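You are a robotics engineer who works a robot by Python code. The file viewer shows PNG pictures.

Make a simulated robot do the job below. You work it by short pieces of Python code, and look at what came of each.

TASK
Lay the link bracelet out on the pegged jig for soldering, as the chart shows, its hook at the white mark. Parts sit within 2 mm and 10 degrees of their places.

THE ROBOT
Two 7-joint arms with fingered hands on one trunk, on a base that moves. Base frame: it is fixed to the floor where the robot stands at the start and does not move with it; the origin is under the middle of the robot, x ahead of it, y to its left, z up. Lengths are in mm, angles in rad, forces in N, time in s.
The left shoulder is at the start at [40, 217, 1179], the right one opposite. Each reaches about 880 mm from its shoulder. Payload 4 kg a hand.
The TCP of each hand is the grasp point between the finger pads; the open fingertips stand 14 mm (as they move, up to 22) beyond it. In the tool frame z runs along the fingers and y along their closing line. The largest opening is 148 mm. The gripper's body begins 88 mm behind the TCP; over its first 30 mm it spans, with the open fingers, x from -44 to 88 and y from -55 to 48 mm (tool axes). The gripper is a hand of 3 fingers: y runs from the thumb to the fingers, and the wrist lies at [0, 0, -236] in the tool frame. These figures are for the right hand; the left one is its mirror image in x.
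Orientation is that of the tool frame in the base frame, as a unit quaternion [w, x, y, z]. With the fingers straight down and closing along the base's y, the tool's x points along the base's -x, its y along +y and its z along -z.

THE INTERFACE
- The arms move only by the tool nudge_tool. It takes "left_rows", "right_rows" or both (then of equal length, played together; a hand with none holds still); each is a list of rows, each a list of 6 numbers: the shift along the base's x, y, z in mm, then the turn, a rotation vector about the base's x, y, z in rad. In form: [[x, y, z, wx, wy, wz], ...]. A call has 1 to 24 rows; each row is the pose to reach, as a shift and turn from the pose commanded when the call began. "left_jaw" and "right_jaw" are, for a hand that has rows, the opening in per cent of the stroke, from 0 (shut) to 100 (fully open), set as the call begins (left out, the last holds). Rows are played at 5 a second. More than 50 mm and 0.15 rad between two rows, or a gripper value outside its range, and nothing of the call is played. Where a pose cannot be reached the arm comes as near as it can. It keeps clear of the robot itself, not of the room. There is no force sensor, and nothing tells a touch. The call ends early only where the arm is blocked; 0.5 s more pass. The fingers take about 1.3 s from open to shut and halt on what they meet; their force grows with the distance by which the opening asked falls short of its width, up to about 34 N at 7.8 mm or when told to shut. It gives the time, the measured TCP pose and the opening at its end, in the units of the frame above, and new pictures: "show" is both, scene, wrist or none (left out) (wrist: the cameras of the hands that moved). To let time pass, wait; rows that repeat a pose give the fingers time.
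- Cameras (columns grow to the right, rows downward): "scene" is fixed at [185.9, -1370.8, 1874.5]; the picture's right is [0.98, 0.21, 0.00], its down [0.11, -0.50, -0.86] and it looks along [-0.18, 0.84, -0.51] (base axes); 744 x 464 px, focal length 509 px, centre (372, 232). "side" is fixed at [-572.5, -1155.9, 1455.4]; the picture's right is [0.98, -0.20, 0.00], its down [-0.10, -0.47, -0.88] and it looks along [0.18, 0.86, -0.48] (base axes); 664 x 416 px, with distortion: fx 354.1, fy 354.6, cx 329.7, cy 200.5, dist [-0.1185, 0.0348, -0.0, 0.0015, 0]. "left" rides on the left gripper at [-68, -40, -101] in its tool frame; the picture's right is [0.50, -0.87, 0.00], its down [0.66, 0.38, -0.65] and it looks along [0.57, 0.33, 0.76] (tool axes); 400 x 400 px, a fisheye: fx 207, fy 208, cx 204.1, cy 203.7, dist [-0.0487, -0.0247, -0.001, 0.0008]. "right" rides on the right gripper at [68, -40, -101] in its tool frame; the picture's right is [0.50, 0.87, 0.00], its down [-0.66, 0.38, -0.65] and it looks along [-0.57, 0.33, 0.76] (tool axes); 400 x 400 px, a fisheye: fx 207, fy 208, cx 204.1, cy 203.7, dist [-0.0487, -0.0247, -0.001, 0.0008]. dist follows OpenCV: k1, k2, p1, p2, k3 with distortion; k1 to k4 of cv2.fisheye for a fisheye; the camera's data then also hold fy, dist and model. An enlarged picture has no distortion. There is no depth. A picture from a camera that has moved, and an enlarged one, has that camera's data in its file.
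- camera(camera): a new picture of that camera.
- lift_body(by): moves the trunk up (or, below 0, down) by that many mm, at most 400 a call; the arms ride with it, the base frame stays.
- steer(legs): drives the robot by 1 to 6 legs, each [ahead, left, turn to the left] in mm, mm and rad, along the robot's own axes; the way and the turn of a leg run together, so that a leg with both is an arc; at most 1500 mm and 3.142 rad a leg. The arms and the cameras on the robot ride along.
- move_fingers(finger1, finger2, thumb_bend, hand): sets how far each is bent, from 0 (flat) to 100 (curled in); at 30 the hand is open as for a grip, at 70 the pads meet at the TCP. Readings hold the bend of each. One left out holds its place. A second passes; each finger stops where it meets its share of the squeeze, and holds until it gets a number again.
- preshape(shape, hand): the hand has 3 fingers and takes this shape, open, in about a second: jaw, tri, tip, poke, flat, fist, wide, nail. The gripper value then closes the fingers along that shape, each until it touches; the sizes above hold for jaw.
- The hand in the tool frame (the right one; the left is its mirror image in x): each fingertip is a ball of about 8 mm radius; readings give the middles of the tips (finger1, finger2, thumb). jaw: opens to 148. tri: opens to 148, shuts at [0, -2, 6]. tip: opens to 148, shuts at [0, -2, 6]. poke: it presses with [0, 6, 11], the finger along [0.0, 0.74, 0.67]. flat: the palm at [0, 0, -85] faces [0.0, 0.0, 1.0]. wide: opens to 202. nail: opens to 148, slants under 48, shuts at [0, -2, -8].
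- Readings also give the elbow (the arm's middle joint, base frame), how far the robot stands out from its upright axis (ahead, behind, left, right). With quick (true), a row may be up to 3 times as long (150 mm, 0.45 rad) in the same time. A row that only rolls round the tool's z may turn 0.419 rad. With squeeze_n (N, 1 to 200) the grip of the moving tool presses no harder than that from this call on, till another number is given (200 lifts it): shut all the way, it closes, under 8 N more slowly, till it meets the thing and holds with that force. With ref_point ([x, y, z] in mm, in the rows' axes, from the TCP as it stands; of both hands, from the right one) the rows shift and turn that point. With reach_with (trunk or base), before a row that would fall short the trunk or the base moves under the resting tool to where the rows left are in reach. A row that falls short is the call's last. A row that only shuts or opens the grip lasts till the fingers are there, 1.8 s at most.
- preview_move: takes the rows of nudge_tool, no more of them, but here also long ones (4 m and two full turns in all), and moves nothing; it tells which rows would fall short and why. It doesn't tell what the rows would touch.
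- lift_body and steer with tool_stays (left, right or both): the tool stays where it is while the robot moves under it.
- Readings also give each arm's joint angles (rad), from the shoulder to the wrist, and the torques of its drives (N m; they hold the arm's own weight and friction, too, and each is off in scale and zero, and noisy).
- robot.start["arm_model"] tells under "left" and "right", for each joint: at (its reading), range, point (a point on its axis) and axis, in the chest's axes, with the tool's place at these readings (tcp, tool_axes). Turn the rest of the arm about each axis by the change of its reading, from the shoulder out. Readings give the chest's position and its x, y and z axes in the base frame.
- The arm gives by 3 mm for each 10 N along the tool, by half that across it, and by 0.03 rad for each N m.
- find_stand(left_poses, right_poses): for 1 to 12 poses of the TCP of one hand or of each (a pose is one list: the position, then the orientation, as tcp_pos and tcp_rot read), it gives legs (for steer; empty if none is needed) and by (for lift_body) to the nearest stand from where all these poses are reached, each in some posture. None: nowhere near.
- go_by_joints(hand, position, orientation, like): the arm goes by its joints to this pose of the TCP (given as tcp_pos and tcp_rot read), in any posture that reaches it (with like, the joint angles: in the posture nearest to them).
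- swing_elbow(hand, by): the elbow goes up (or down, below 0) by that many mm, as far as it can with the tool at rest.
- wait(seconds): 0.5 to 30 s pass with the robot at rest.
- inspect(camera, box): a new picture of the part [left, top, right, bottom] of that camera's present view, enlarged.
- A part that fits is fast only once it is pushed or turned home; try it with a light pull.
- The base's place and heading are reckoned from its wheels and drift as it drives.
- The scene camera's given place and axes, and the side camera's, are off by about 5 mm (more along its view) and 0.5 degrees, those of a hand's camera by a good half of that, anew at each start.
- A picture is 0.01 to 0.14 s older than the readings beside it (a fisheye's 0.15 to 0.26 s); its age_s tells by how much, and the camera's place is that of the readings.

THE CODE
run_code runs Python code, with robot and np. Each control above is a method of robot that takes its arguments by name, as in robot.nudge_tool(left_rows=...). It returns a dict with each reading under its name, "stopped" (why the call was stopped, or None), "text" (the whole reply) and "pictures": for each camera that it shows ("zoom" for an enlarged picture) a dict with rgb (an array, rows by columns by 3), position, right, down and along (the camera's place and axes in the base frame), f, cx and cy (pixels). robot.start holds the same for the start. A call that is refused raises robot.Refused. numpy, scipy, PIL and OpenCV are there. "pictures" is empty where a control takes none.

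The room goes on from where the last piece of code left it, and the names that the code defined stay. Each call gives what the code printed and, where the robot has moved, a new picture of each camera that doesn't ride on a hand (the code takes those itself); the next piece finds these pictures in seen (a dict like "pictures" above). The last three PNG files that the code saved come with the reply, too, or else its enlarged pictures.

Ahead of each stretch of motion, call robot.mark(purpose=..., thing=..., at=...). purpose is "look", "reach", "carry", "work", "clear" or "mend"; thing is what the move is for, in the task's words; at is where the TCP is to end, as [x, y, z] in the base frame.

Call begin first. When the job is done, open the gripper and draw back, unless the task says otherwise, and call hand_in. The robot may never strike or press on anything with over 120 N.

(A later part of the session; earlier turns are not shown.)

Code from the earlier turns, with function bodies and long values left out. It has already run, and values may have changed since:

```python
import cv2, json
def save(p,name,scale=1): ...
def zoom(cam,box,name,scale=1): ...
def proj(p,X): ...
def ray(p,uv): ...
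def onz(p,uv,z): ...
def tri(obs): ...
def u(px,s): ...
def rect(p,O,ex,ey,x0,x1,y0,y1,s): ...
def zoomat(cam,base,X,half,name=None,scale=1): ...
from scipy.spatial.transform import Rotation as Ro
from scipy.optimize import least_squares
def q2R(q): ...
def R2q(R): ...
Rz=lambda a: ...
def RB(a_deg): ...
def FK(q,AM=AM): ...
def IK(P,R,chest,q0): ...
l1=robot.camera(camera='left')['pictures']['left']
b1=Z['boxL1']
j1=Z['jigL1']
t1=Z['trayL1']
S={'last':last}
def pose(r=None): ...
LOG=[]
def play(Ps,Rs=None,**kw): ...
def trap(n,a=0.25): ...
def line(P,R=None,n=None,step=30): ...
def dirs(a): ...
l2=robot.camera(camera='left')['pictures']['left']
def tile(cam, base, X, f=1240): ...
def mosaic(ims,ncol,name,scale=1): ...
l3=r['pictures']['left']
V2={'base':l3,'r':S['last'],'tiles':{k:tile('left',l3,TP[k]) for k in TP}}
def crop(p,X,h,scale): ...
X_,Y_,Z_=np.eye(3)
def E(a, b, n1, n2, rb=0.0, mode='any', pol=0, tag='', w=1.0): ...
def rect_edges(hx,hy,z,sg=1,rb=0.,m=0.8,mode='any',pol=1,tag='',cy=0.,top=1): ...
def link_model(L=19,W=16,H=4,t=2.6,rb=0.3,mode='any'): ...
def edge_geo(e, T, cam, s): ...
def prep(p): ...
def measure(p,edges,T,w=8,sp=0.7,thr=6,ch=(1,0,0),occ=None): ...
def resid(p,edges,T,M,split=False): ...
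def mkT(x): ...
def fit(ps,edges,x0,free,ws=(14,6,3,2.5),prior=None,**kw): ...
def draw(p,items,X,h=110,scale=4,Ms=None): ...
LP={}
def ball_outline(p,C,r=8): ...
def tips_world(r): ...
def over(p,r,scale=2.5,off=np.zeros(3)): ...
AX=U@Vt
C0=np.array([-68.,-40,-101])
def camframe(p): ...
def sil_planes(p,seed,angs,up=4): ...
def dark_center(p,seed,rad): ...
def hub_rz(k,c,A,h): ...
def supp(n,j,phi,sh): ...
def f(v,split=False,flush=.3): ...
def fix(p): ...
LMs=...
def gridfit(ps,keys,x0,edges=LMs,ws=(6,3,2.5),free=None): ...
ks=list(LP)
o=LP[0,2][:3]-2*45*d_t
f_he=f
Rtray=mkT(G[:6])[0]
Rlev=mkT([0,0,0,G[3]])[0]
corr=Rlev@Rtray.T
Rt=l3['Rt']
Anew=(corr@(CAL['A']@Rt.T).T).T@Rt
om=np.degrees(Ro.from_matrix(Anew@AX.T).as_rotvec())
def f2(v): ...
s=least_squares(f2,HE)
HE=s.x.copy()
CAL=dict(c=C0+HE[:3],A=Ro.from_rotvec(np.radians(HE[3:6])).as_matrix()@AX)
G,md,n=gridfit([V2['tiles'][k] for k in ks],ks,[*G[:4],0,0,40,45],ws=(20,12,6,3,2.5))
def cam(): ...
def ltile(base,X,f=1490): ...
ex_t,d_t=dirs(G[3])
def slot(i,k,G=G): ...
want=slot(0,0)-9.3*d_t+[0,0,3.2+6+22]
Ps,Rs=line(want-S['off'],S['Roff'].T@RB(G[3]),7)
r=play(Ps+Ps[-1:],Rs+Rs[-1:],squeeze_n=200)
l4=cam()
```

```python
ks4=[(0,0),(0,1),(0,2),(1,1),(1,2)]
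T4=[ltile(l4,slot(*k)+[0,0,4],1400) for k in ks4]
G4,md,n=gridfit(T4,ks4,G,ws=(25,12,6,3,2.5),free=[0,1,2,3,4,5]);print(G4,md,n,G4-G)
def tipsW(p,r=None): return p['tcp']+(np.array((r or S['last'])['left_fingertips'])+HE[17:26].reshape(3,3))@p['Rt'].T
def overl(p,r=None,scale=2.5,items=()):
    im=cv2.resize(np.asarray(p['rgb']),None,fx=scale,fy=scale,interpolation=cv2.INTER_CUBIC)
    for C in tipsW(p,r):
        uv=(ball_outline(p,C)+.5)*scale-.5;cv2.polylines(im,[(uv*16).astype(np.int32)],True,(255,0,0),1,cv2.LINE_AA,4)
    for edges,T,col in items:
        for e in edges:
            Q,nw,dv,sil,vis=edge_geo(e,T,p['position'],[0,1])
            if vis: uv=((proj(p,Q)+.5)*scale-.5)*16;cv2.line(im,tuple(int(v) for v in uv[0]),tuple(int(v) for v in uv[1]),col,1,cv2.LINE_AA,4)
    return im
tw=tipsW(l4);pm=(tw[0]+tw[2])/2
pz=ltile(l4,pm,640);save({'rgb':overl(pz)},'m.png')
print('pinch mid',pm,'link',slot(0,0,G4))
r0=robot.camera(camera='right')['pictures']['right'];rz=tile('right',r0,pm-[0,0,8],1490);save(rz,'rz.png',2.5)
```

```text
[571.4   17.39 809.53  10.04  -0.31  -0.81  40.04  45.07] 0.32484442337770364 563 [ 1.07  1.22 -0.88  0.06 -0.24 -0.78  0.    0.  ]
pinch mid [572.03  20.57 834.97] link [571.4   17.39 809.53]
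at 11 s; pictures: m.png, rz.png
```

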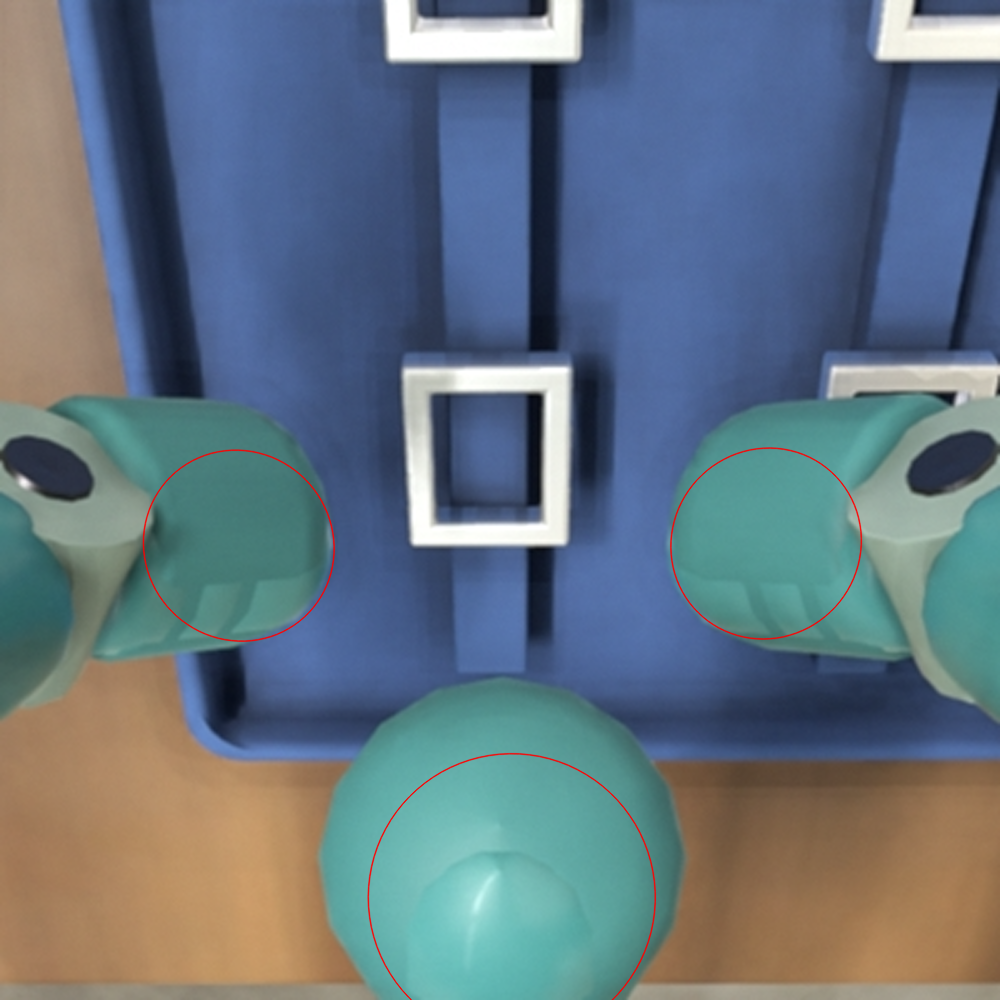

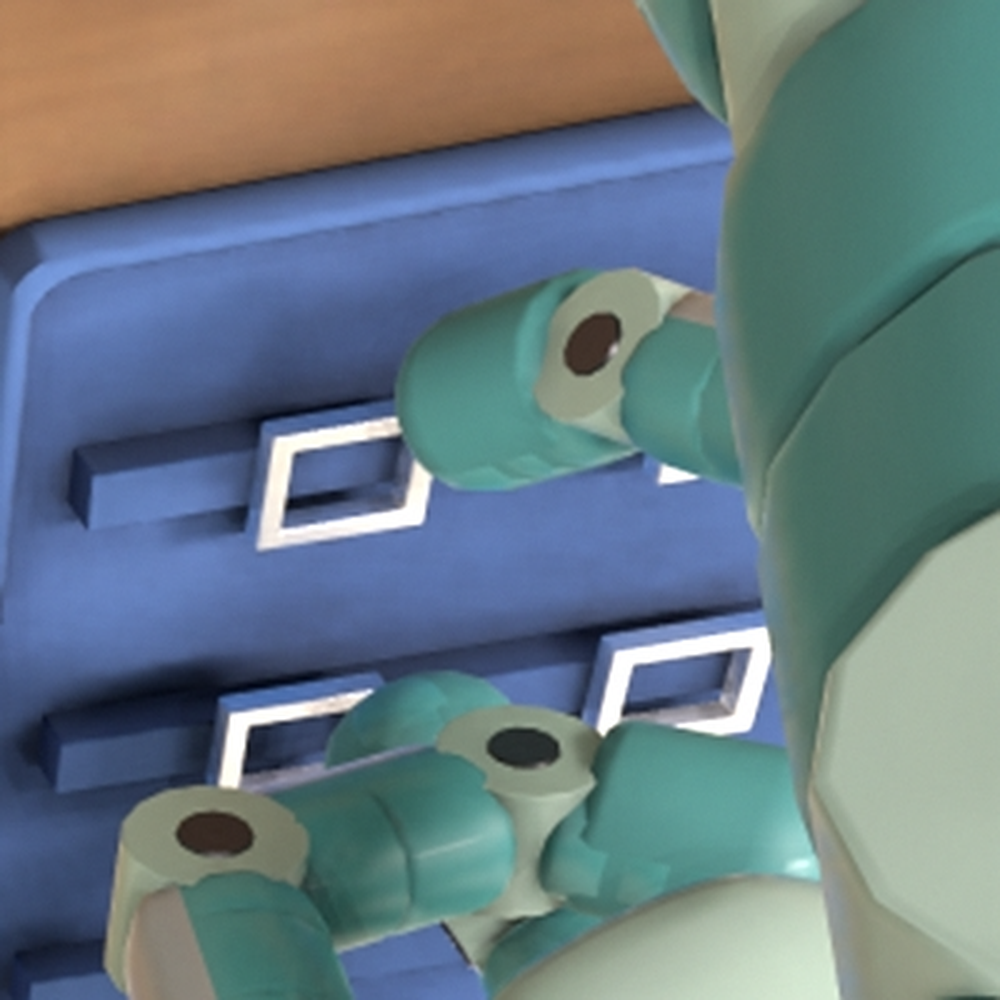

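```python
l5=cam();print(l5['tcp']-l4['tcp'],l5['age_s'],[ (t['age_s'],t['tcp']) for t in T4])
T5=[ltile(l5,slot(*k)+[0,0,4],1400) for k in ks4]
G5,md,n=gridfit(T5,ks4,G,ws=(25,12,6,3,2.5),free=[0,1,2,3,4,5]);print(G5,md,n,G5-G)
for k,p in zip(ks4,T5):
    x,inf=fit(p,LMs,[*slot(*k,G5),10],[0,1,2,3]);print(k,x[:4]-np.r_[slot(*k,G5),0],inf['n'],round(inf['med'],2))
print(S['last']['left_joint angles'],LOG[0][2]['left_joint angles'],S['last']['chest position'],S['last']['chest axes'])
# rectified view of the rail end from the idle hand's camera
rz=tile('right',r0,slot(0,0)-22*d_t,1490);save(rz,'rz.png',2)
```

```text
[0. 0. 0.] 0.222 [(0.222, array([573.89,   7.76, 841.18])), (0.222, array([573.89,   7.76, 841.18])), (0.222, array([573.89,   7.76, 841.18])), (0.222, array([573.89,   7.76, 841.18])), (0.222, array([573.89,   7.76, 841.18]))]
[571.4   17.39 809.52  10.04  -0.31  -0.81  40.04  45.07] 0.321053165333242 562 [ 1.07  1.22 -0.88  0.06 -0.24 -0.78  0.    0.  ]
(0, 0) [-0.1   0.24  0.47 10.05] 114 0.21
(0, 1) [ 0.08 -0.38 -1.82 10.39] 114 0.38
(0, 2) [-0.01  0.4  -1.84 10.3 ] 67 0.22
(1, 1) [-0.1   0.05  0.16 10.04] 131 0.19
(1, 2) [-0.08 -0.03  0.21 10.2 ] 130 0.3
[1.117, 0.721, -1.255, 1.888, -2.599, 2.07, 1.641] [1.037, 0.953, -1.07, 2.154, -2.585, 2.224, 1.564] [75.5, 71.9, 1180.5] [[0.853, -0.5218, -0.0046], [0.5218, 0.853, -0.0008], [0.0044, -0.0017, 1.0]]
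at 11 s; pictures: rz.png
```

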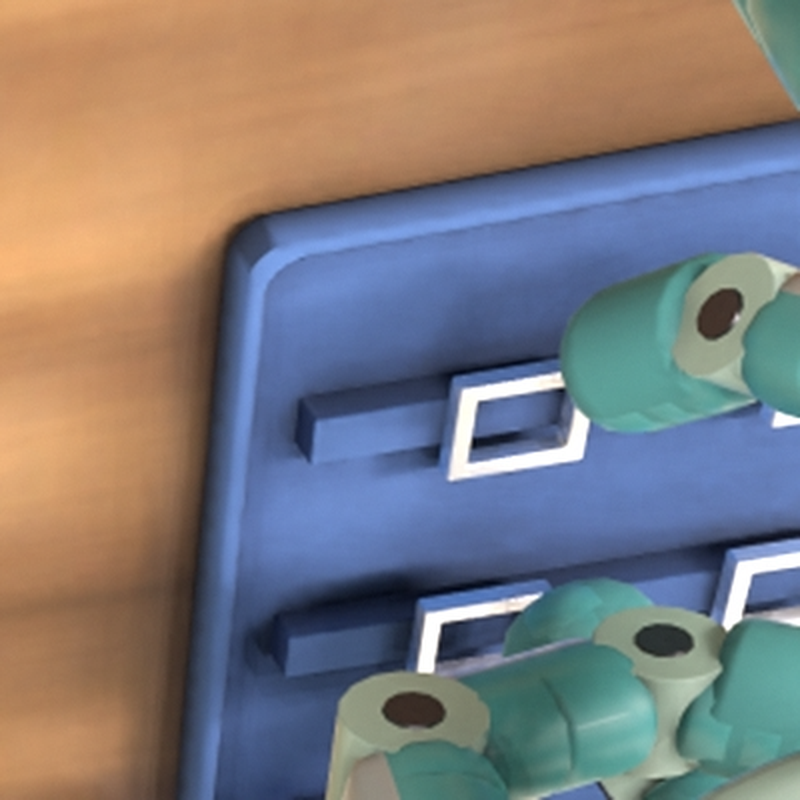

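```python
G5,md,n=gridfit(T5,ks4,np.r_[G5[:4],0,0,40,45],ws=(12,6,3,2.5),free=[0,1,2,3]);print(G5,md,n,G5-G)
A_=onz(rz,u([(316,423),(313,463)],2),812);print(A_,np.linalg.norm(A_[0]-A_[1]))
for h in (4,5,6,7,8):print(h,(proj(rz,A_-[0,0,h])+.5)*2-.5)
print(onz(rz,u([(461,390),(449,481),(583,460)],2),816))
p=ltile(l5,slot(3,0,G5),1490);q=ltile(l5,slot(2,0,G5),1490);w=ltile(l5,slot(2,1,G5),1490)
mosaic([p,q,w],3,'m.png',1.6)
```

```text
[571.32  17.51 809.79  10.03   0.     0.    40.    45.  ] 0.3874819721644749 561 [ 0.99  1.34 -0.62  0.05  0.07  0.03 -0.04 -0.07]
[[572.61 -13.96 812.  ]
 [579.52 -12.49 812.  ]] 7.069124181023922
4 [[306.43 408.49]
 [303.56 448.36]]
5 [[304.02 404.93]
 [301.17 444.76]]
6 [[301.61 401.38]
 [298.8  441.18]]
7 [[299.22 397.85]
 [296.44 437.61]]
8 [[296.83 394.32]
 [294.08 434.05]]
[[565.15   3.19 816.  ]
 [580.63   6.24 816.  ]
 [577.55  24.72 816.  ]]
at 11 s; pictures: m.png
```

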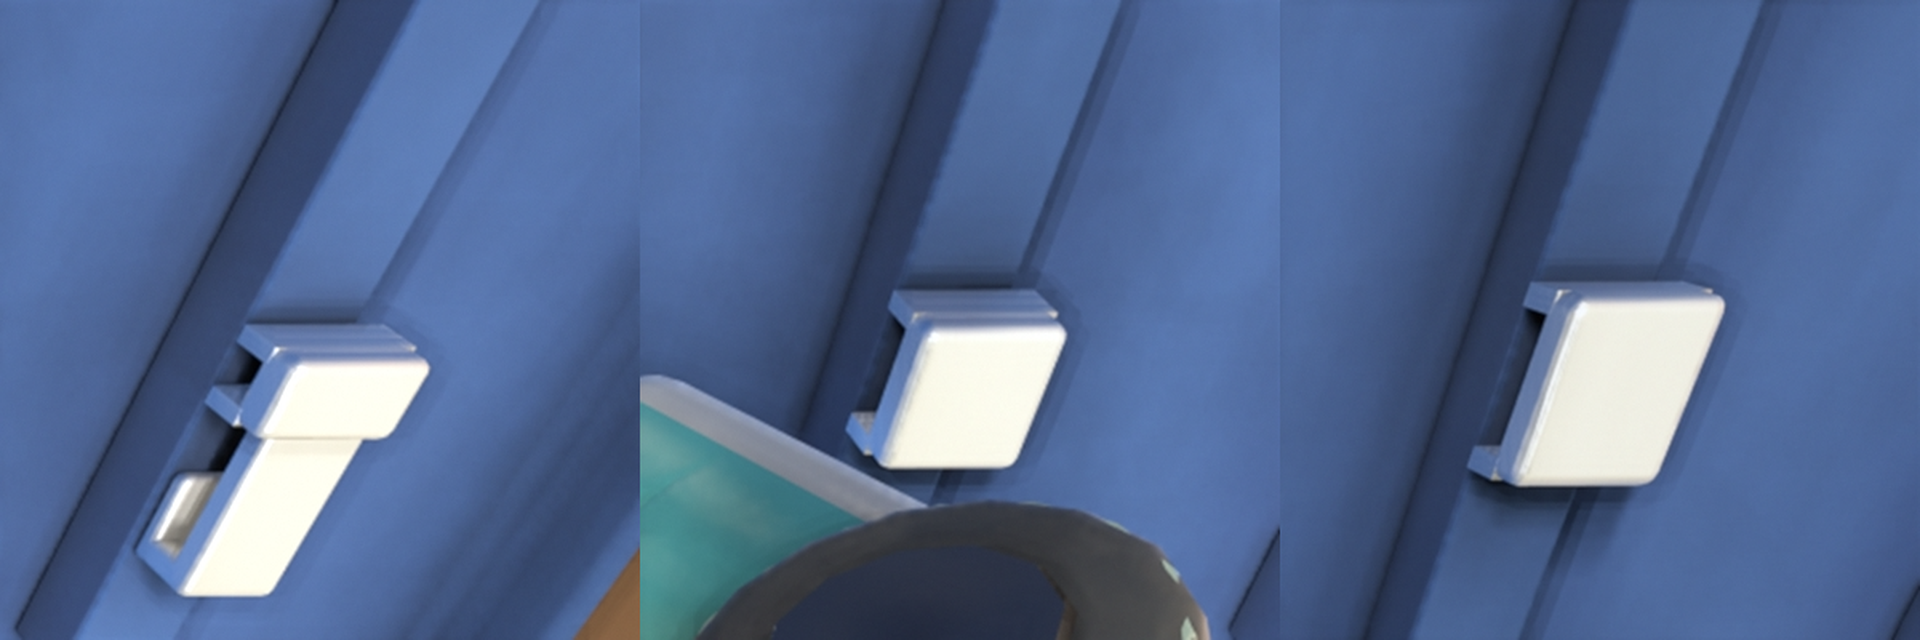

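```python
def fingers(**kw):
    r=robot.move_fingers(hand='left',**kw);S['last']=r
    t=np.array(r['left_fingertips']);print('t',r['time'],r['stopped'],'bend',r['left_bend'],'tips',t[[0,2]].tolist(),'dist',round(float(np.linalg.norm(t[0]-t[2])),2));return r
DC=np.array([-.866,-.5,0]);DL=np.array([.5,-.866,0])
def pinch_tool(w): return DC*((w/2+8)/.866/2)+np.array([0,0,6.2])
print(((tw[0]+tw[2])/2-l4['tcp'])@l4['Rt']@np.array([DL,DC,Z_]).T)
fingers(finger1=62.3,thumb_bend=62.3)
l6=cam();tw=tipsW(l6);pm=(tw[0]+tw[2])/2
print((pm-l6['tcp'])@l6['Rt']@np.array([DL,DC,Z_]).T,l6['tcp']-l5['tcp'])
pz=ltile(l6,pm,640);save({'rgb':overl(pz)},'m.png')
T6=[ltile(l6,slot(*k)+[0,0,4],1400) for k in ks4]
G6,md,n=gridfit(T6,ks4,G5,ws=(12,6,3,2.5),free=[0,1,2,3]);print(G6,md,n,G6-G5)
```

```text
[ 0.34 12.94  6.23]
t 12.3 None bend [62.0, 100.0, 63.0] tips [[-20.4, 11.2, 6.2], [0.5, -16.5, 0.1]] dist 35.23
[-2.74 10.18  3.13] [-0.15 -0.25 -0.37]
[570.58  17.78 810.21  10.01   0.     0.    40.    45.  ] 0.46621652693559024 560 [-0.74  0.27  0.42 -0.02  0.    0.    0.    0.  ]
at 12 s; pictures: scene, side, m.png
```

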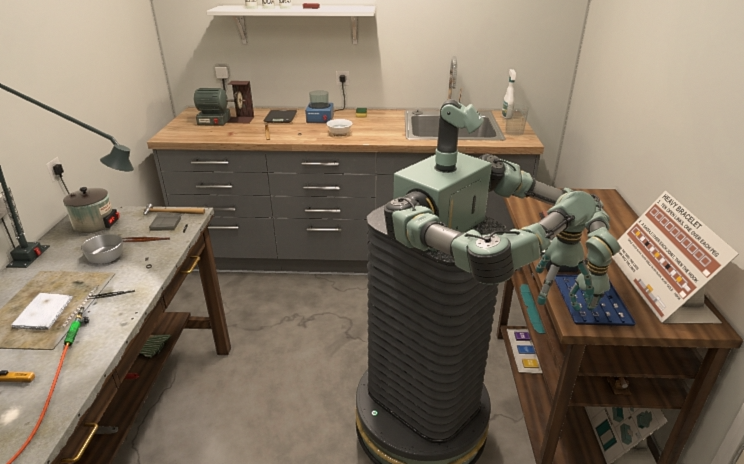

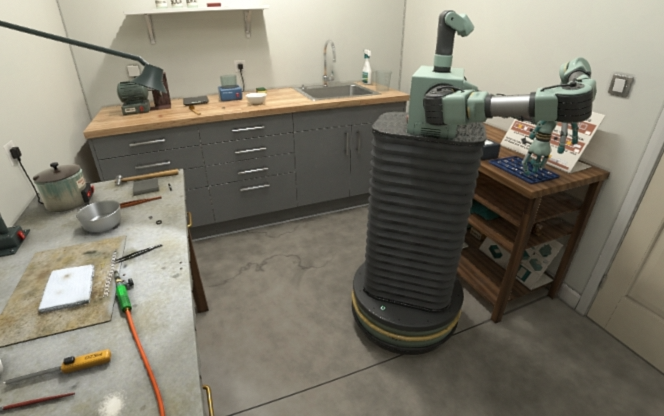

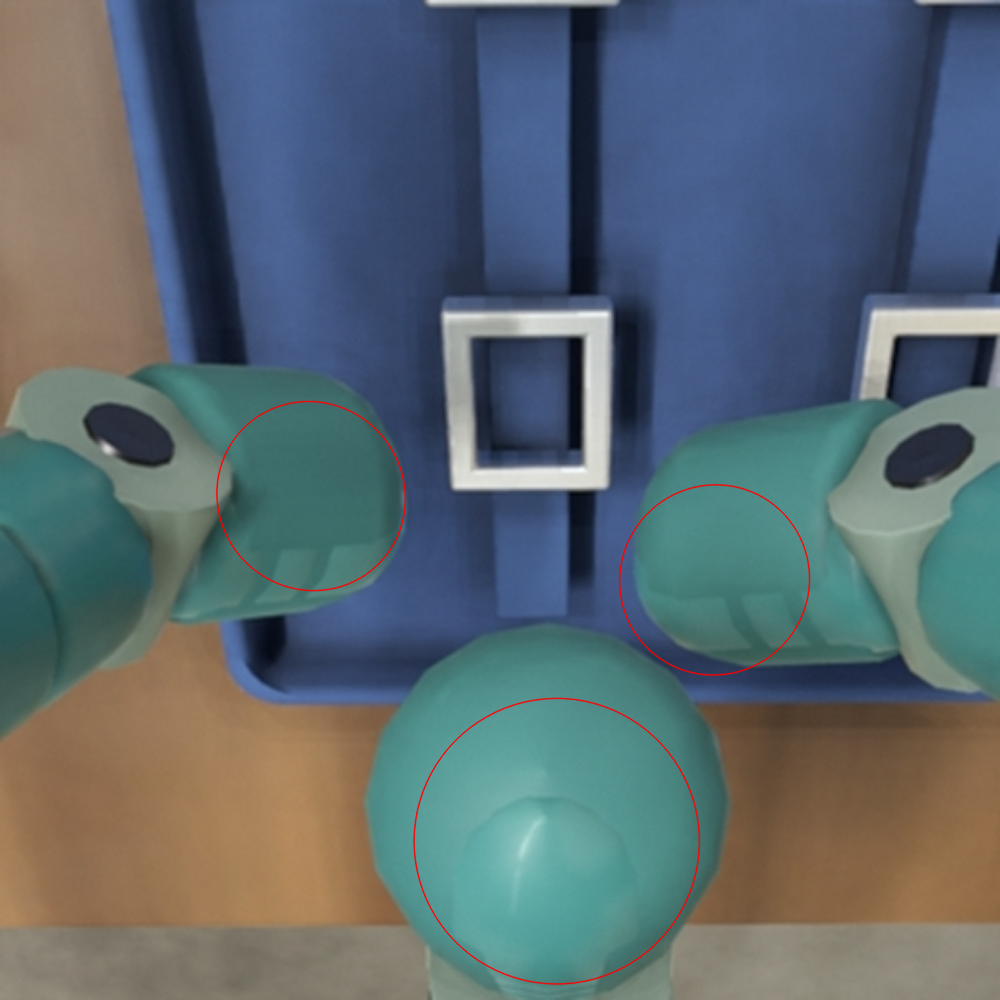

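```python
def wait(s=0.5):
    r=robot.wait(seconds=s);S['last']=r
    t=np.array(r['left_fingertips']);print('t',r['time'],'bend',r['left_bend'],'tips',t[[0,2]].tolist(),'dist',round(float(np.linalg.norm(t[0]-t[2])),2),r['left_tcp_pos']);return r
wait(1.0)
l6=cam();tw=tipsW(l6);pm=(tw[0]+tw[2])/2
print((pm-l6['tcp'])@l6['Rt']@np.array([DL,DC,Z_]).T,l6['tcp']-l5['tcp'])
pz=ltile(l6,pm,640);save({'rgb':overl(pz)},'m.png')
T6=[ltile(l6,slot(*k)+[0,0,4],1400) for k in ks4]
G6,md,n=gridfit(T6,ks4,G5,ws=(12,6,3,2.5),free=[0,1,2,3]);print(G6,md,n,G6-G5)
```

```text
t 13.3 bend [62.0, 100.0, 63.0] tips [[-20.4, 11.2, 6.2], [0.5, -16.5, 0.1]] dist 35.23 [575.1, 6.1, 842.1]
[-2.74 10.18  3.13] [-0.12 -0.14 -0.27]
[570.59  17.83 810.3   10.02   0.     0.    40.    45.  ] 0.4676536406371111 560 [-0.73  0.32  0.51 -0.01  0.    0.    0.    0.  ]
at 13 s; pictures: scene, side, m.png
```

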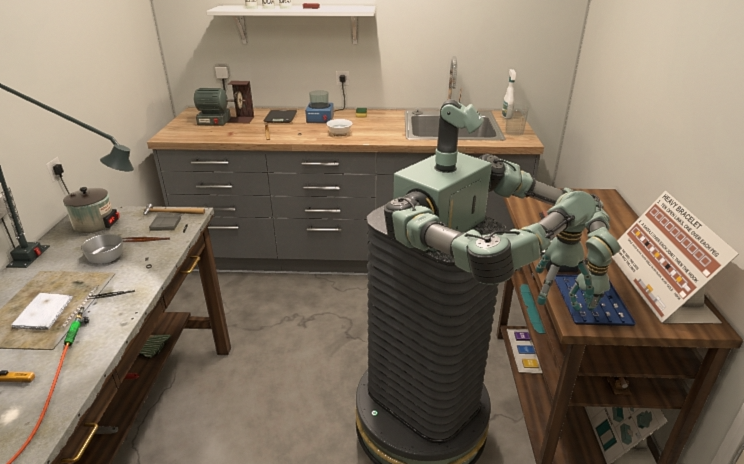

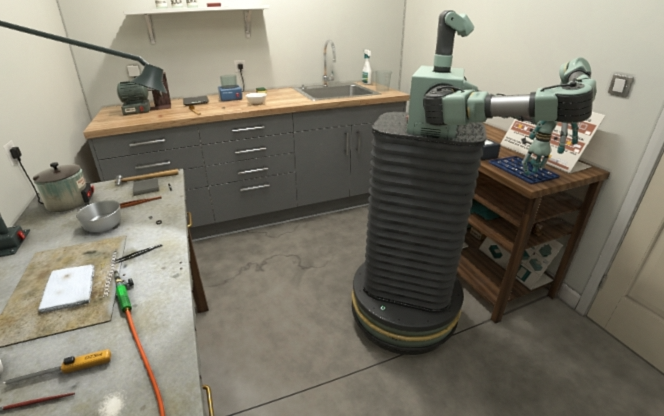

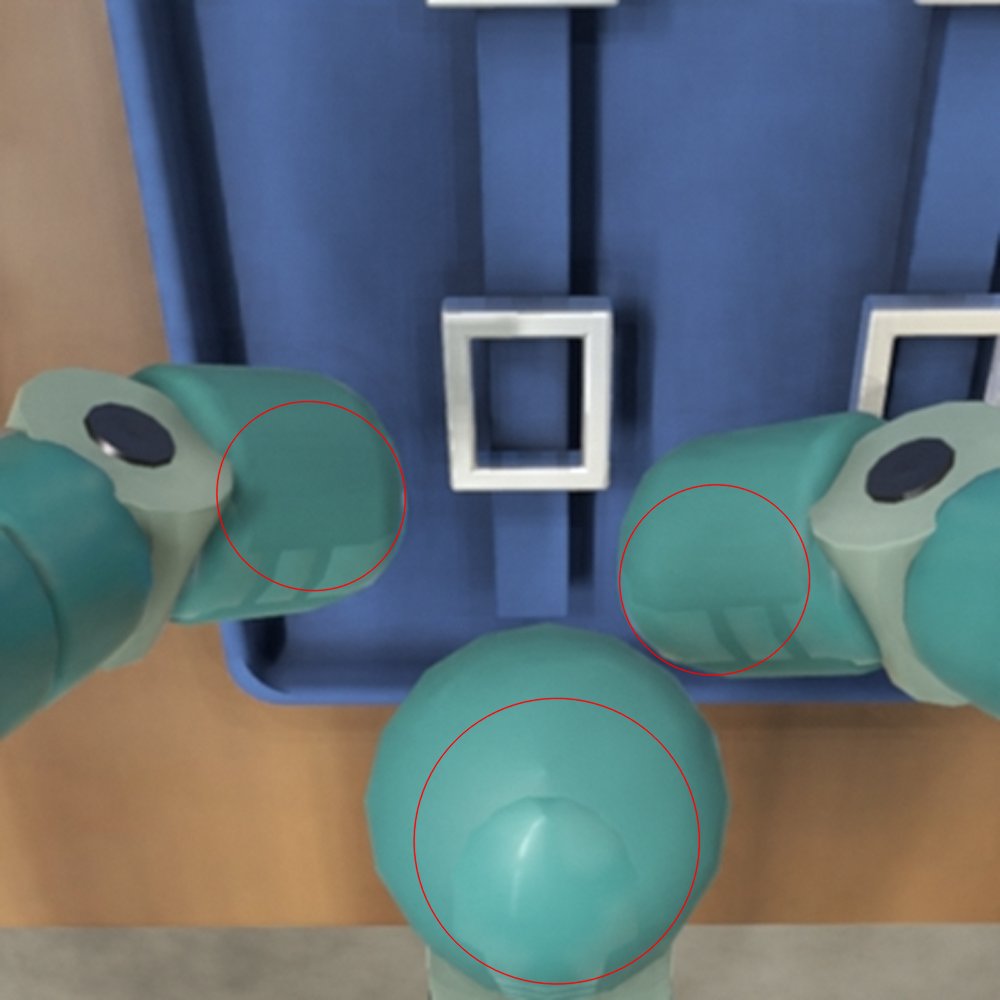

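```python
robot.mark(purpose='mend',thing='pinch for the first link',at=[float(v) for v in l6['tcp']])
fingers(thumb_bend=60)
print(S['last']['text'])
l6=cam();tw=tipsW(l6);pm=(tw[0]+tw[2])/2
pz=ltile(l6,pm,500);save({'rgb':overl(pz,scale=2)},'m.png')
```

```text
t 14.2 None bend [62.0, 100.0, 62.0] tips [[-20.4, 11.2, 6.2], [0.6, -18.6, 0.9]] dist 36.84
time: 14.2
left_tcp_pos: [575.1, 6.1, 842.1]
left_tcp_rot: [-0.003, 0.906, -0.424, 0.002]
left_finger_gap: 22.1
left_shape: fingers
left_bend: [62.0, 100.0, 62.0]
left_fingertips: [[-20.4, 11.2, 6.2], [-17.8, -11.1, -45.3], [0.6, -18.6, 0.9]]
left_joint angles: [1.117, 0.721, -1.253, 1.888, -2.601, 2.07, 1.641]
left_joint torques: [15.47, 2.75, 6.75, 1.5, -0.04, 0.12, -0.19]
left_elbow: [560.1, 285.0, 1058.4]
right_tcp_pos: [430.0, -201.8, 1061.0]
right_tcp_rot: [-0.001, 0.273, 0.962, 0.001]
right_finger_gap: 147.8
right_shape: jaw
right_bend: [30.0, 30.0, 30.0]
right_fingertips: [[71.4, 41.4, 6.4], [-71.5, 41.0, 6.5], [0.6, -81.4, 5.7]]
right_joint angles: [1.768, 0.365, -1.445, 1.794, -2.08, 2.128, 2.299]
right_joint torques: [17.08, -0.52, 6.66, -0.66, -0.04, -0.09, -0.17]
right_elbow: [235.0, -396.6, 1251.5]
trunk travel left (down, up): [-350.0, 156.0]
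robot x, y, heading: [72.0, 75.4, -0.546]
stands out: [532.0, 276.0, 509.0, 378.0]
chest position: [75.5, 71.9, 1180.5]
chest axes: [[0.853, -0.5218, -0.0047], [0.5218, 0.853, -0.0007], [0.0044, -0.0018, 1.0]]
at 14 s; pictures: scene, side, m.png
```

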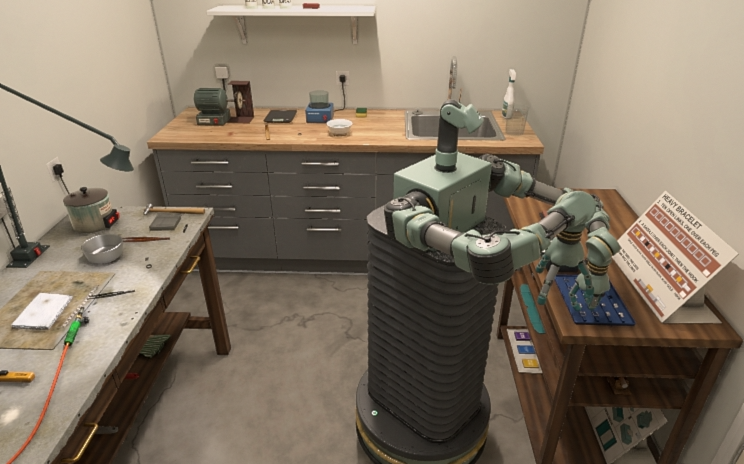

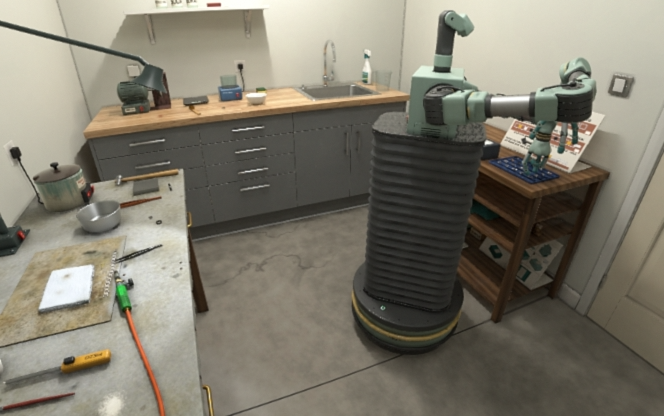

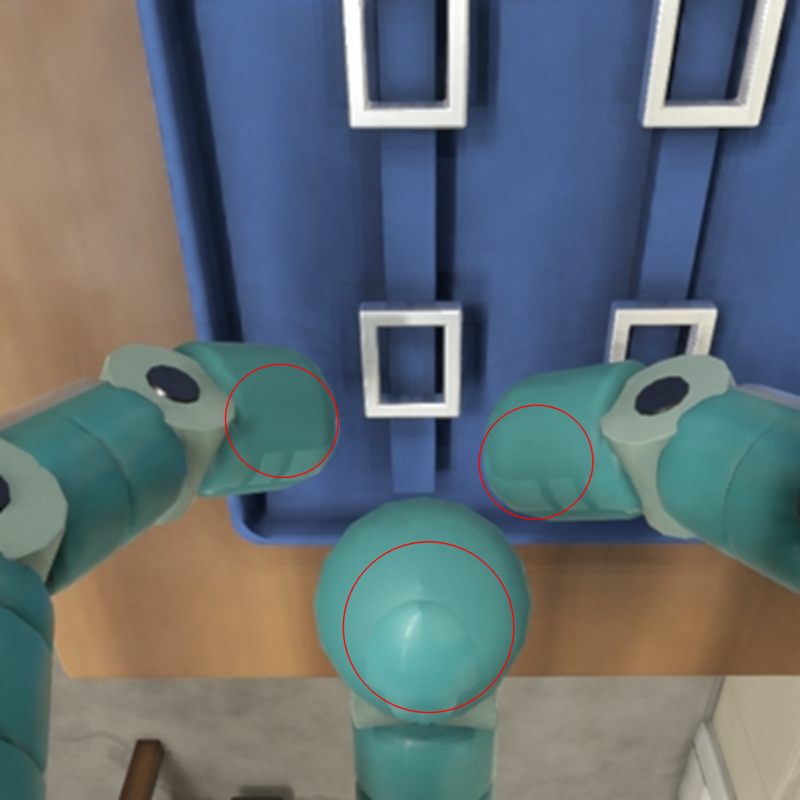

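```python
def show_raw(ps,box,scale,name):
    ims=[cv2.resize(np.asarray(p['rgb'])[box[1]:box[3],box[0]:box[2]],None,fx=scale,fy=scale,interpolation=cv2.INTER_CUBIC) for p in ps];mosaic(ims,len(ims),name)
show_raw([l1,l3,l5,l6],(215,110,365,330),3,'m.png')
show_raw([l1,l3,l5,l6],(45,110,195,330),3,'m2.png')
r=robot.inspect(camera='side',box=[512,146,548,178]);save(r['pictures']['zoom'],'tip3.png',1.5)
```

```text
at 14 s; pictures: m.png, m2.png, tip3.png
```

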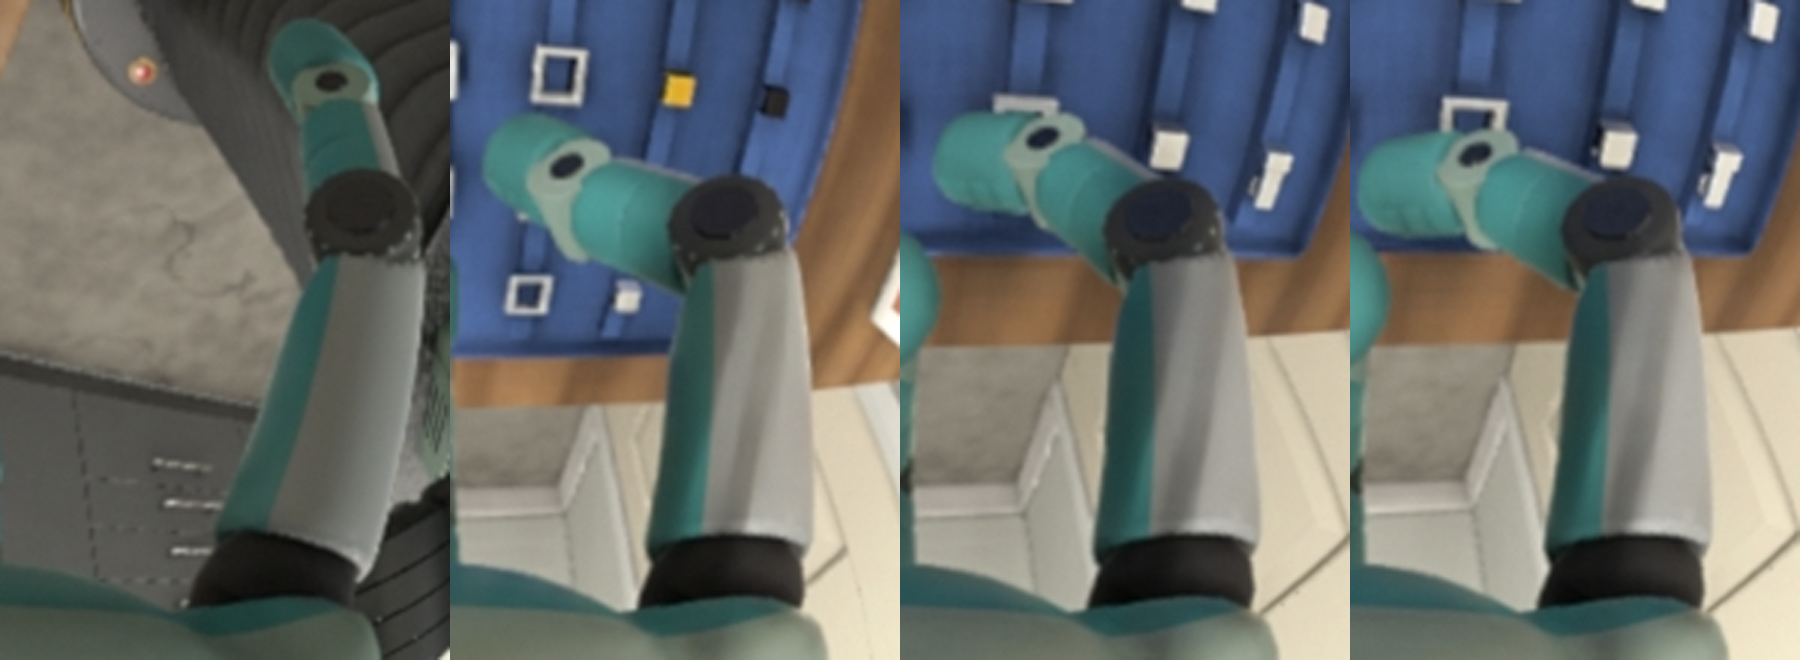

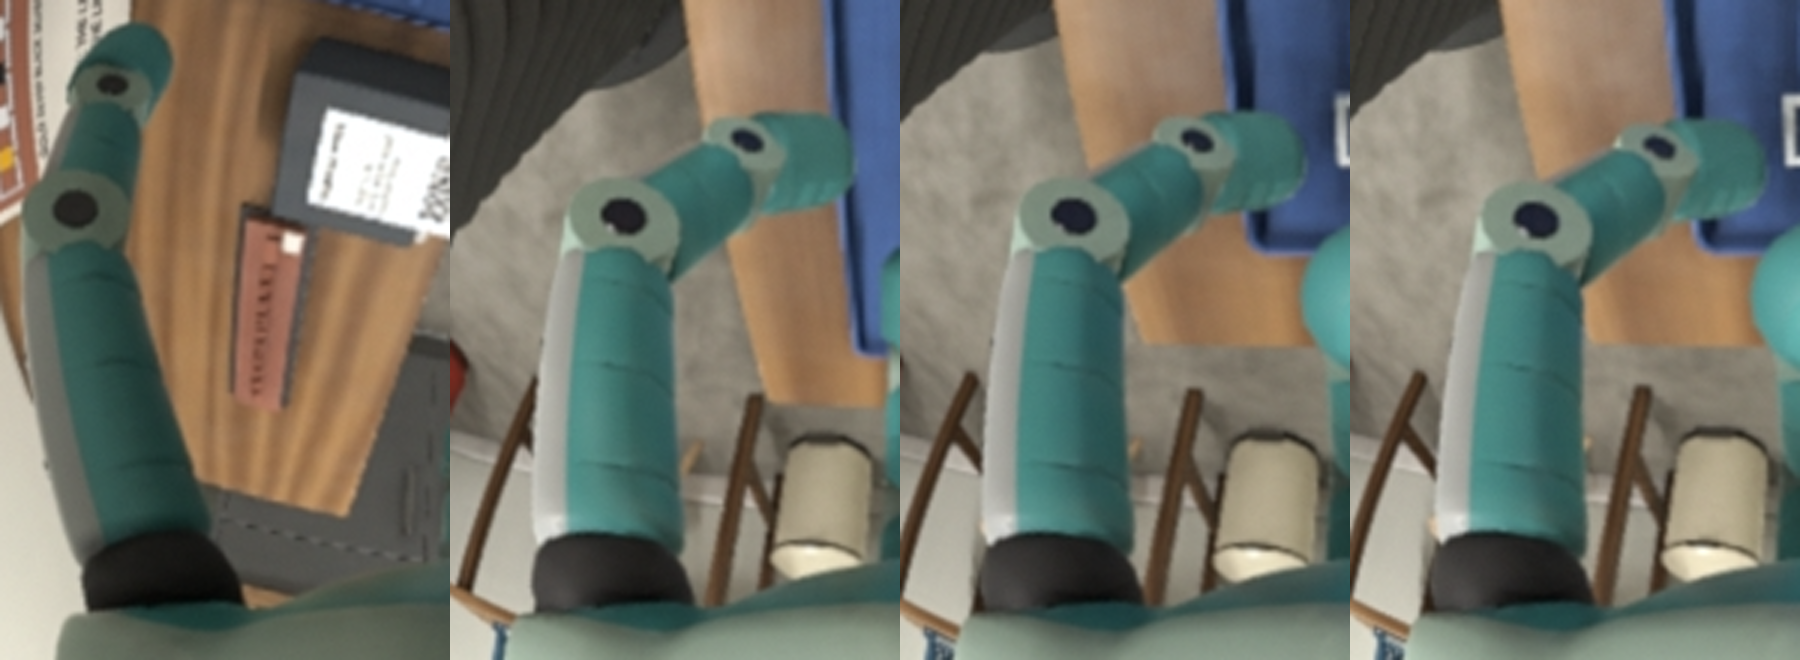

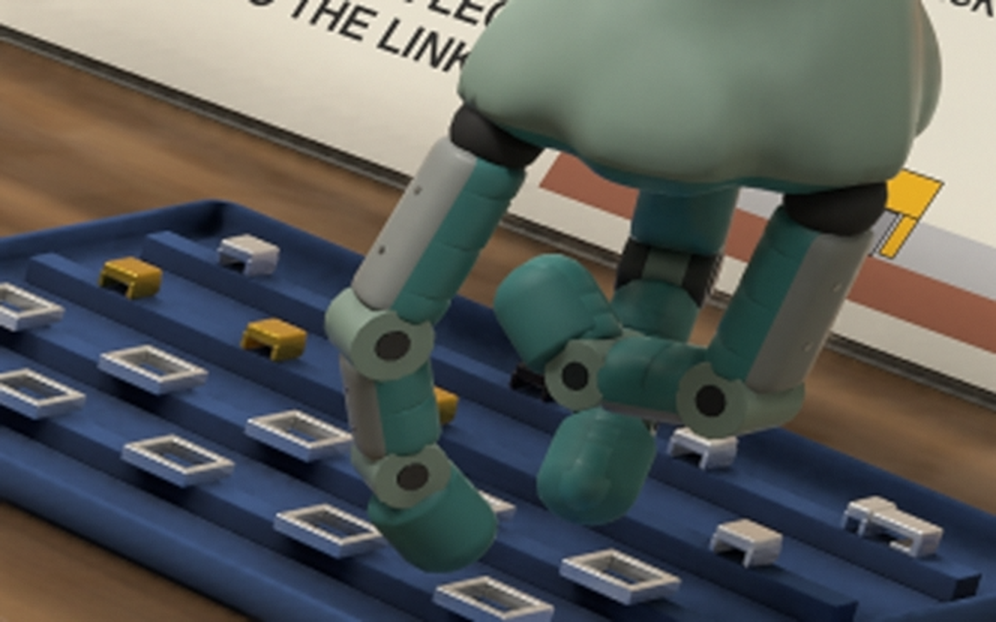

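```python
pm_c=l6['tcp']+l6['Rt']@(pinch_tool(16)+0.3*DL)
dv=slot(0,0,G6)+[0,0,3+14]-pm_c;print(dv)
robot.mark(purpose='reach',thing='first link on the tray',at=[float(v) for v in l6['tcp']+dv-[0,0,14]])
Ps,Rs=line(S['P']+dv,n=3)
r=play(Ps+Ps[-1:]*2,Rs+Rs[-1:]*2,squeeze_n=5)
print(r['left_bend'],r['left_fingertips'])
l7=cam();tw=tipsW(l7);pm=(tw[0]+tw[2])/2
pz=ltile(l7,pm,500);save({'rgb':overl(pz,scale=2)},'m.png')
T7=[ltile(l7,slot(*k)+[0,0,4],1400) for k in ks4]
G7,md,n=gridfit(T7,ks4,G6,ws=(12,6,3,2.5),free=[0,1,2,3]);print(G7,md,n,G7-G6,'moved',l7['tcp']-l6['tcp']-(G7-G6)[:3])
```

```text
[-1.91  1.06 -7.43]
t 15.3 stopped None tcp [572.8   7.9 836.1] err [-1.28  0.28  2.42] rot err deg [ 0.22  0.02 -0.16]
[62.0, 100.0, 61.0] [[-20.4, 11.2, 6.2], [-17.8, -11.1, -45.3], [0.2, -21.6, 0.7]]
[570.07  17.2  810.     9.86   0.     0.    40.    45.  ] 0.5837448818926442 285 [-0.52 -0.64 -0.3  -0.16  0.    0.    0.    0.  ] moved [-1.71 -0.73 -6.29]
at 15 s; pictures: scene, side, m.png
```

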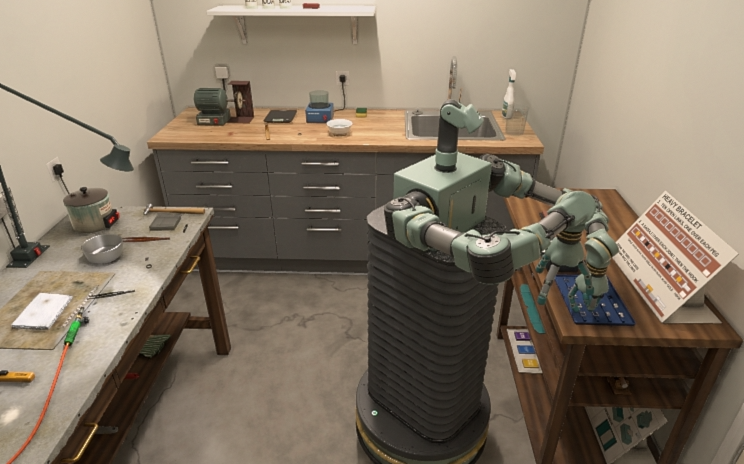

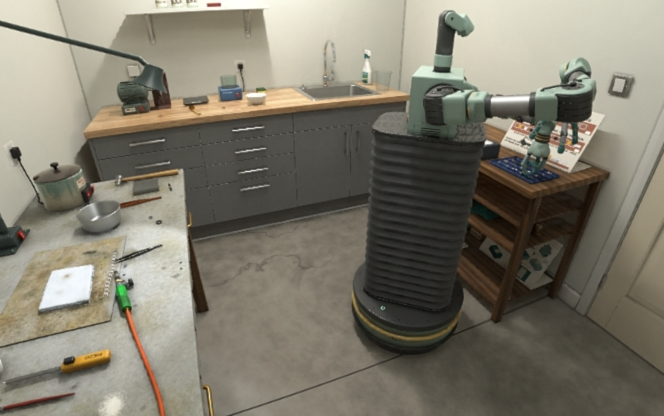

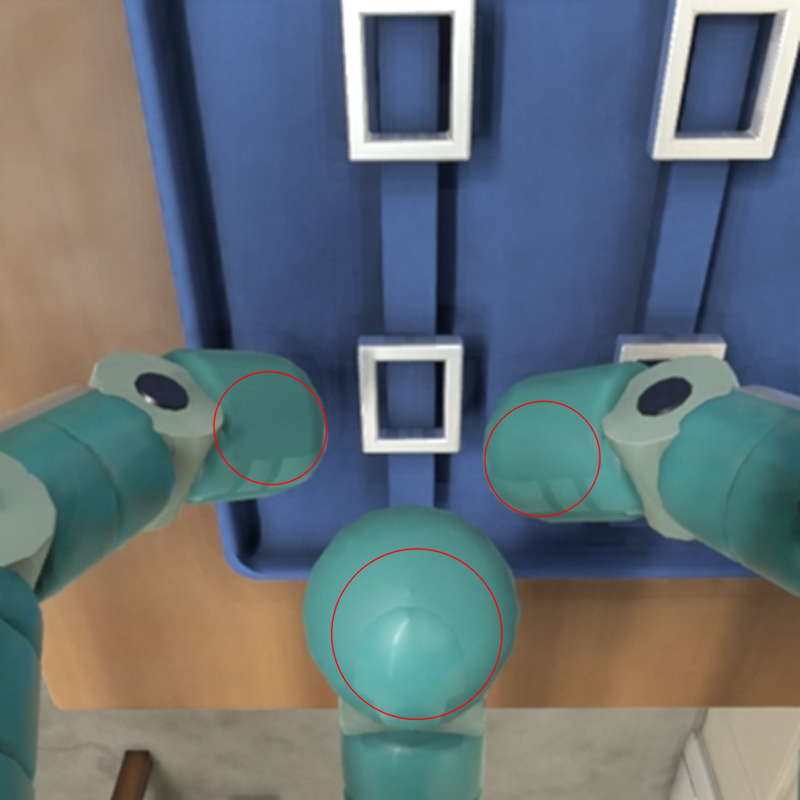

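```python
wait(1.0)
l8=cam();show_raw([l3,l5,l6,l7,l8],(215,130,335,230),3,'m.png')
T8=[ltile(l8,slot(*k)+[0,0,4],1400) for k in ks4]
G8,md,n=gridfit(T8,ks4,G6,ws=(35,20,12,6,3,2.5),free=[0,1,2,3]);print(G8,md,n,G8-G6,'moved',l8['tcp']-l6['tcp']-(G8-G6)[:3],'cmd',dv)
```

```text
t 16.3 bend [62.0, 100.0, 61.0] tips [[-20.4, 11.2, 6.2], [0.2, -21.6, 0.7]] dist 39.12 [572.8, 7.7, 836.2]
[570.4   15.58 810.59   9.97   0.     0.    40.    45.  ] 0.30542424903348653 521 [-0.19 -2.26  0.29 -0.05  0.    0.    0.    0.  ] moved [-2.05  0.75 -6.75] cmd [-1.91  1.06 -7.43]
at 16 s; pictures: scene, side, m.png
```

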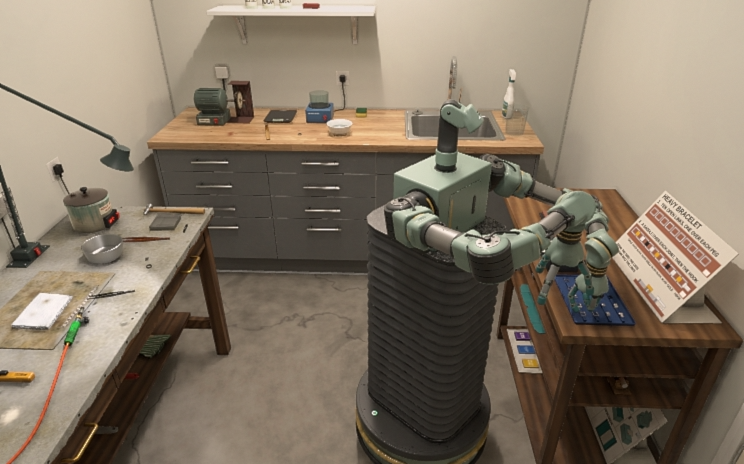

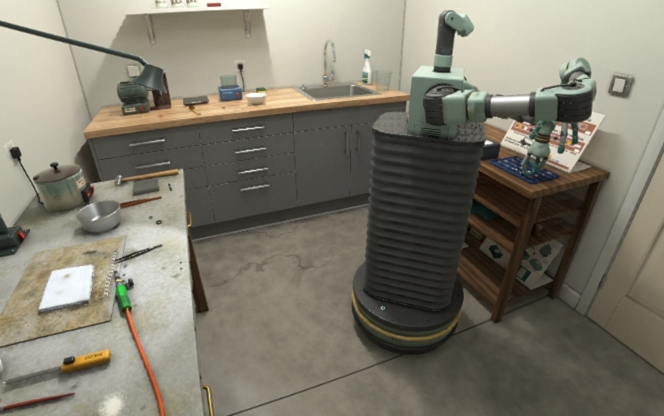

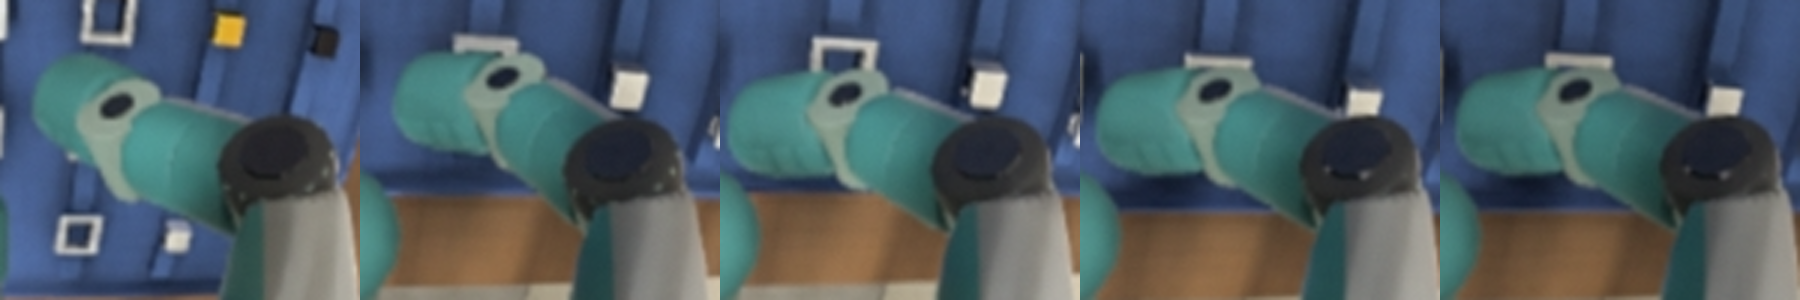

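```python
robot.mark(purpose='mend',thing='pinch for the first link',at=[float(v) for v in l8['tcp']+[0,0,10]])
P=S['P']+[0,0,10]
r=play([S['P']+[0,0,6],P,P,P,P],left_jaw=19,squeeze_n=8)
print(r['left_bend'],r['left_fingertips'],r['left_shape'])
l9=cam()
r=fingers(finger1=62.4,finger2=100,thumb_bend=62.4);print(r['left_fingertips'])
l10=cam();show_raw([l9,l10],(75,110,335,260),3,'m.png')
```

```text
t 17.9 stopped None tcp [573.2   7.4 844.3] err [-0.88 -0.22  0.62] rot err deg [ 0.22  0.02 -0.16]
[62.0, 62.0, 54.0] [[-20.4, 11.6, 5.6], [18.9, 10.6, 6.5], [0.7, -38.0, 5.8]] jaw
t 19.5 None bend [62.0, 76.0, 62.0] tips [[-20.4, 11.6, 5.6], [0.2, -23.7, 5.3]] dist 40.87
[[-20.4, 11.6, 5.6], [1.0, 1.1, -4.9], [0.2, -23.7, 5.3]]
at 20 s; pictures: scene, side, m.png
```

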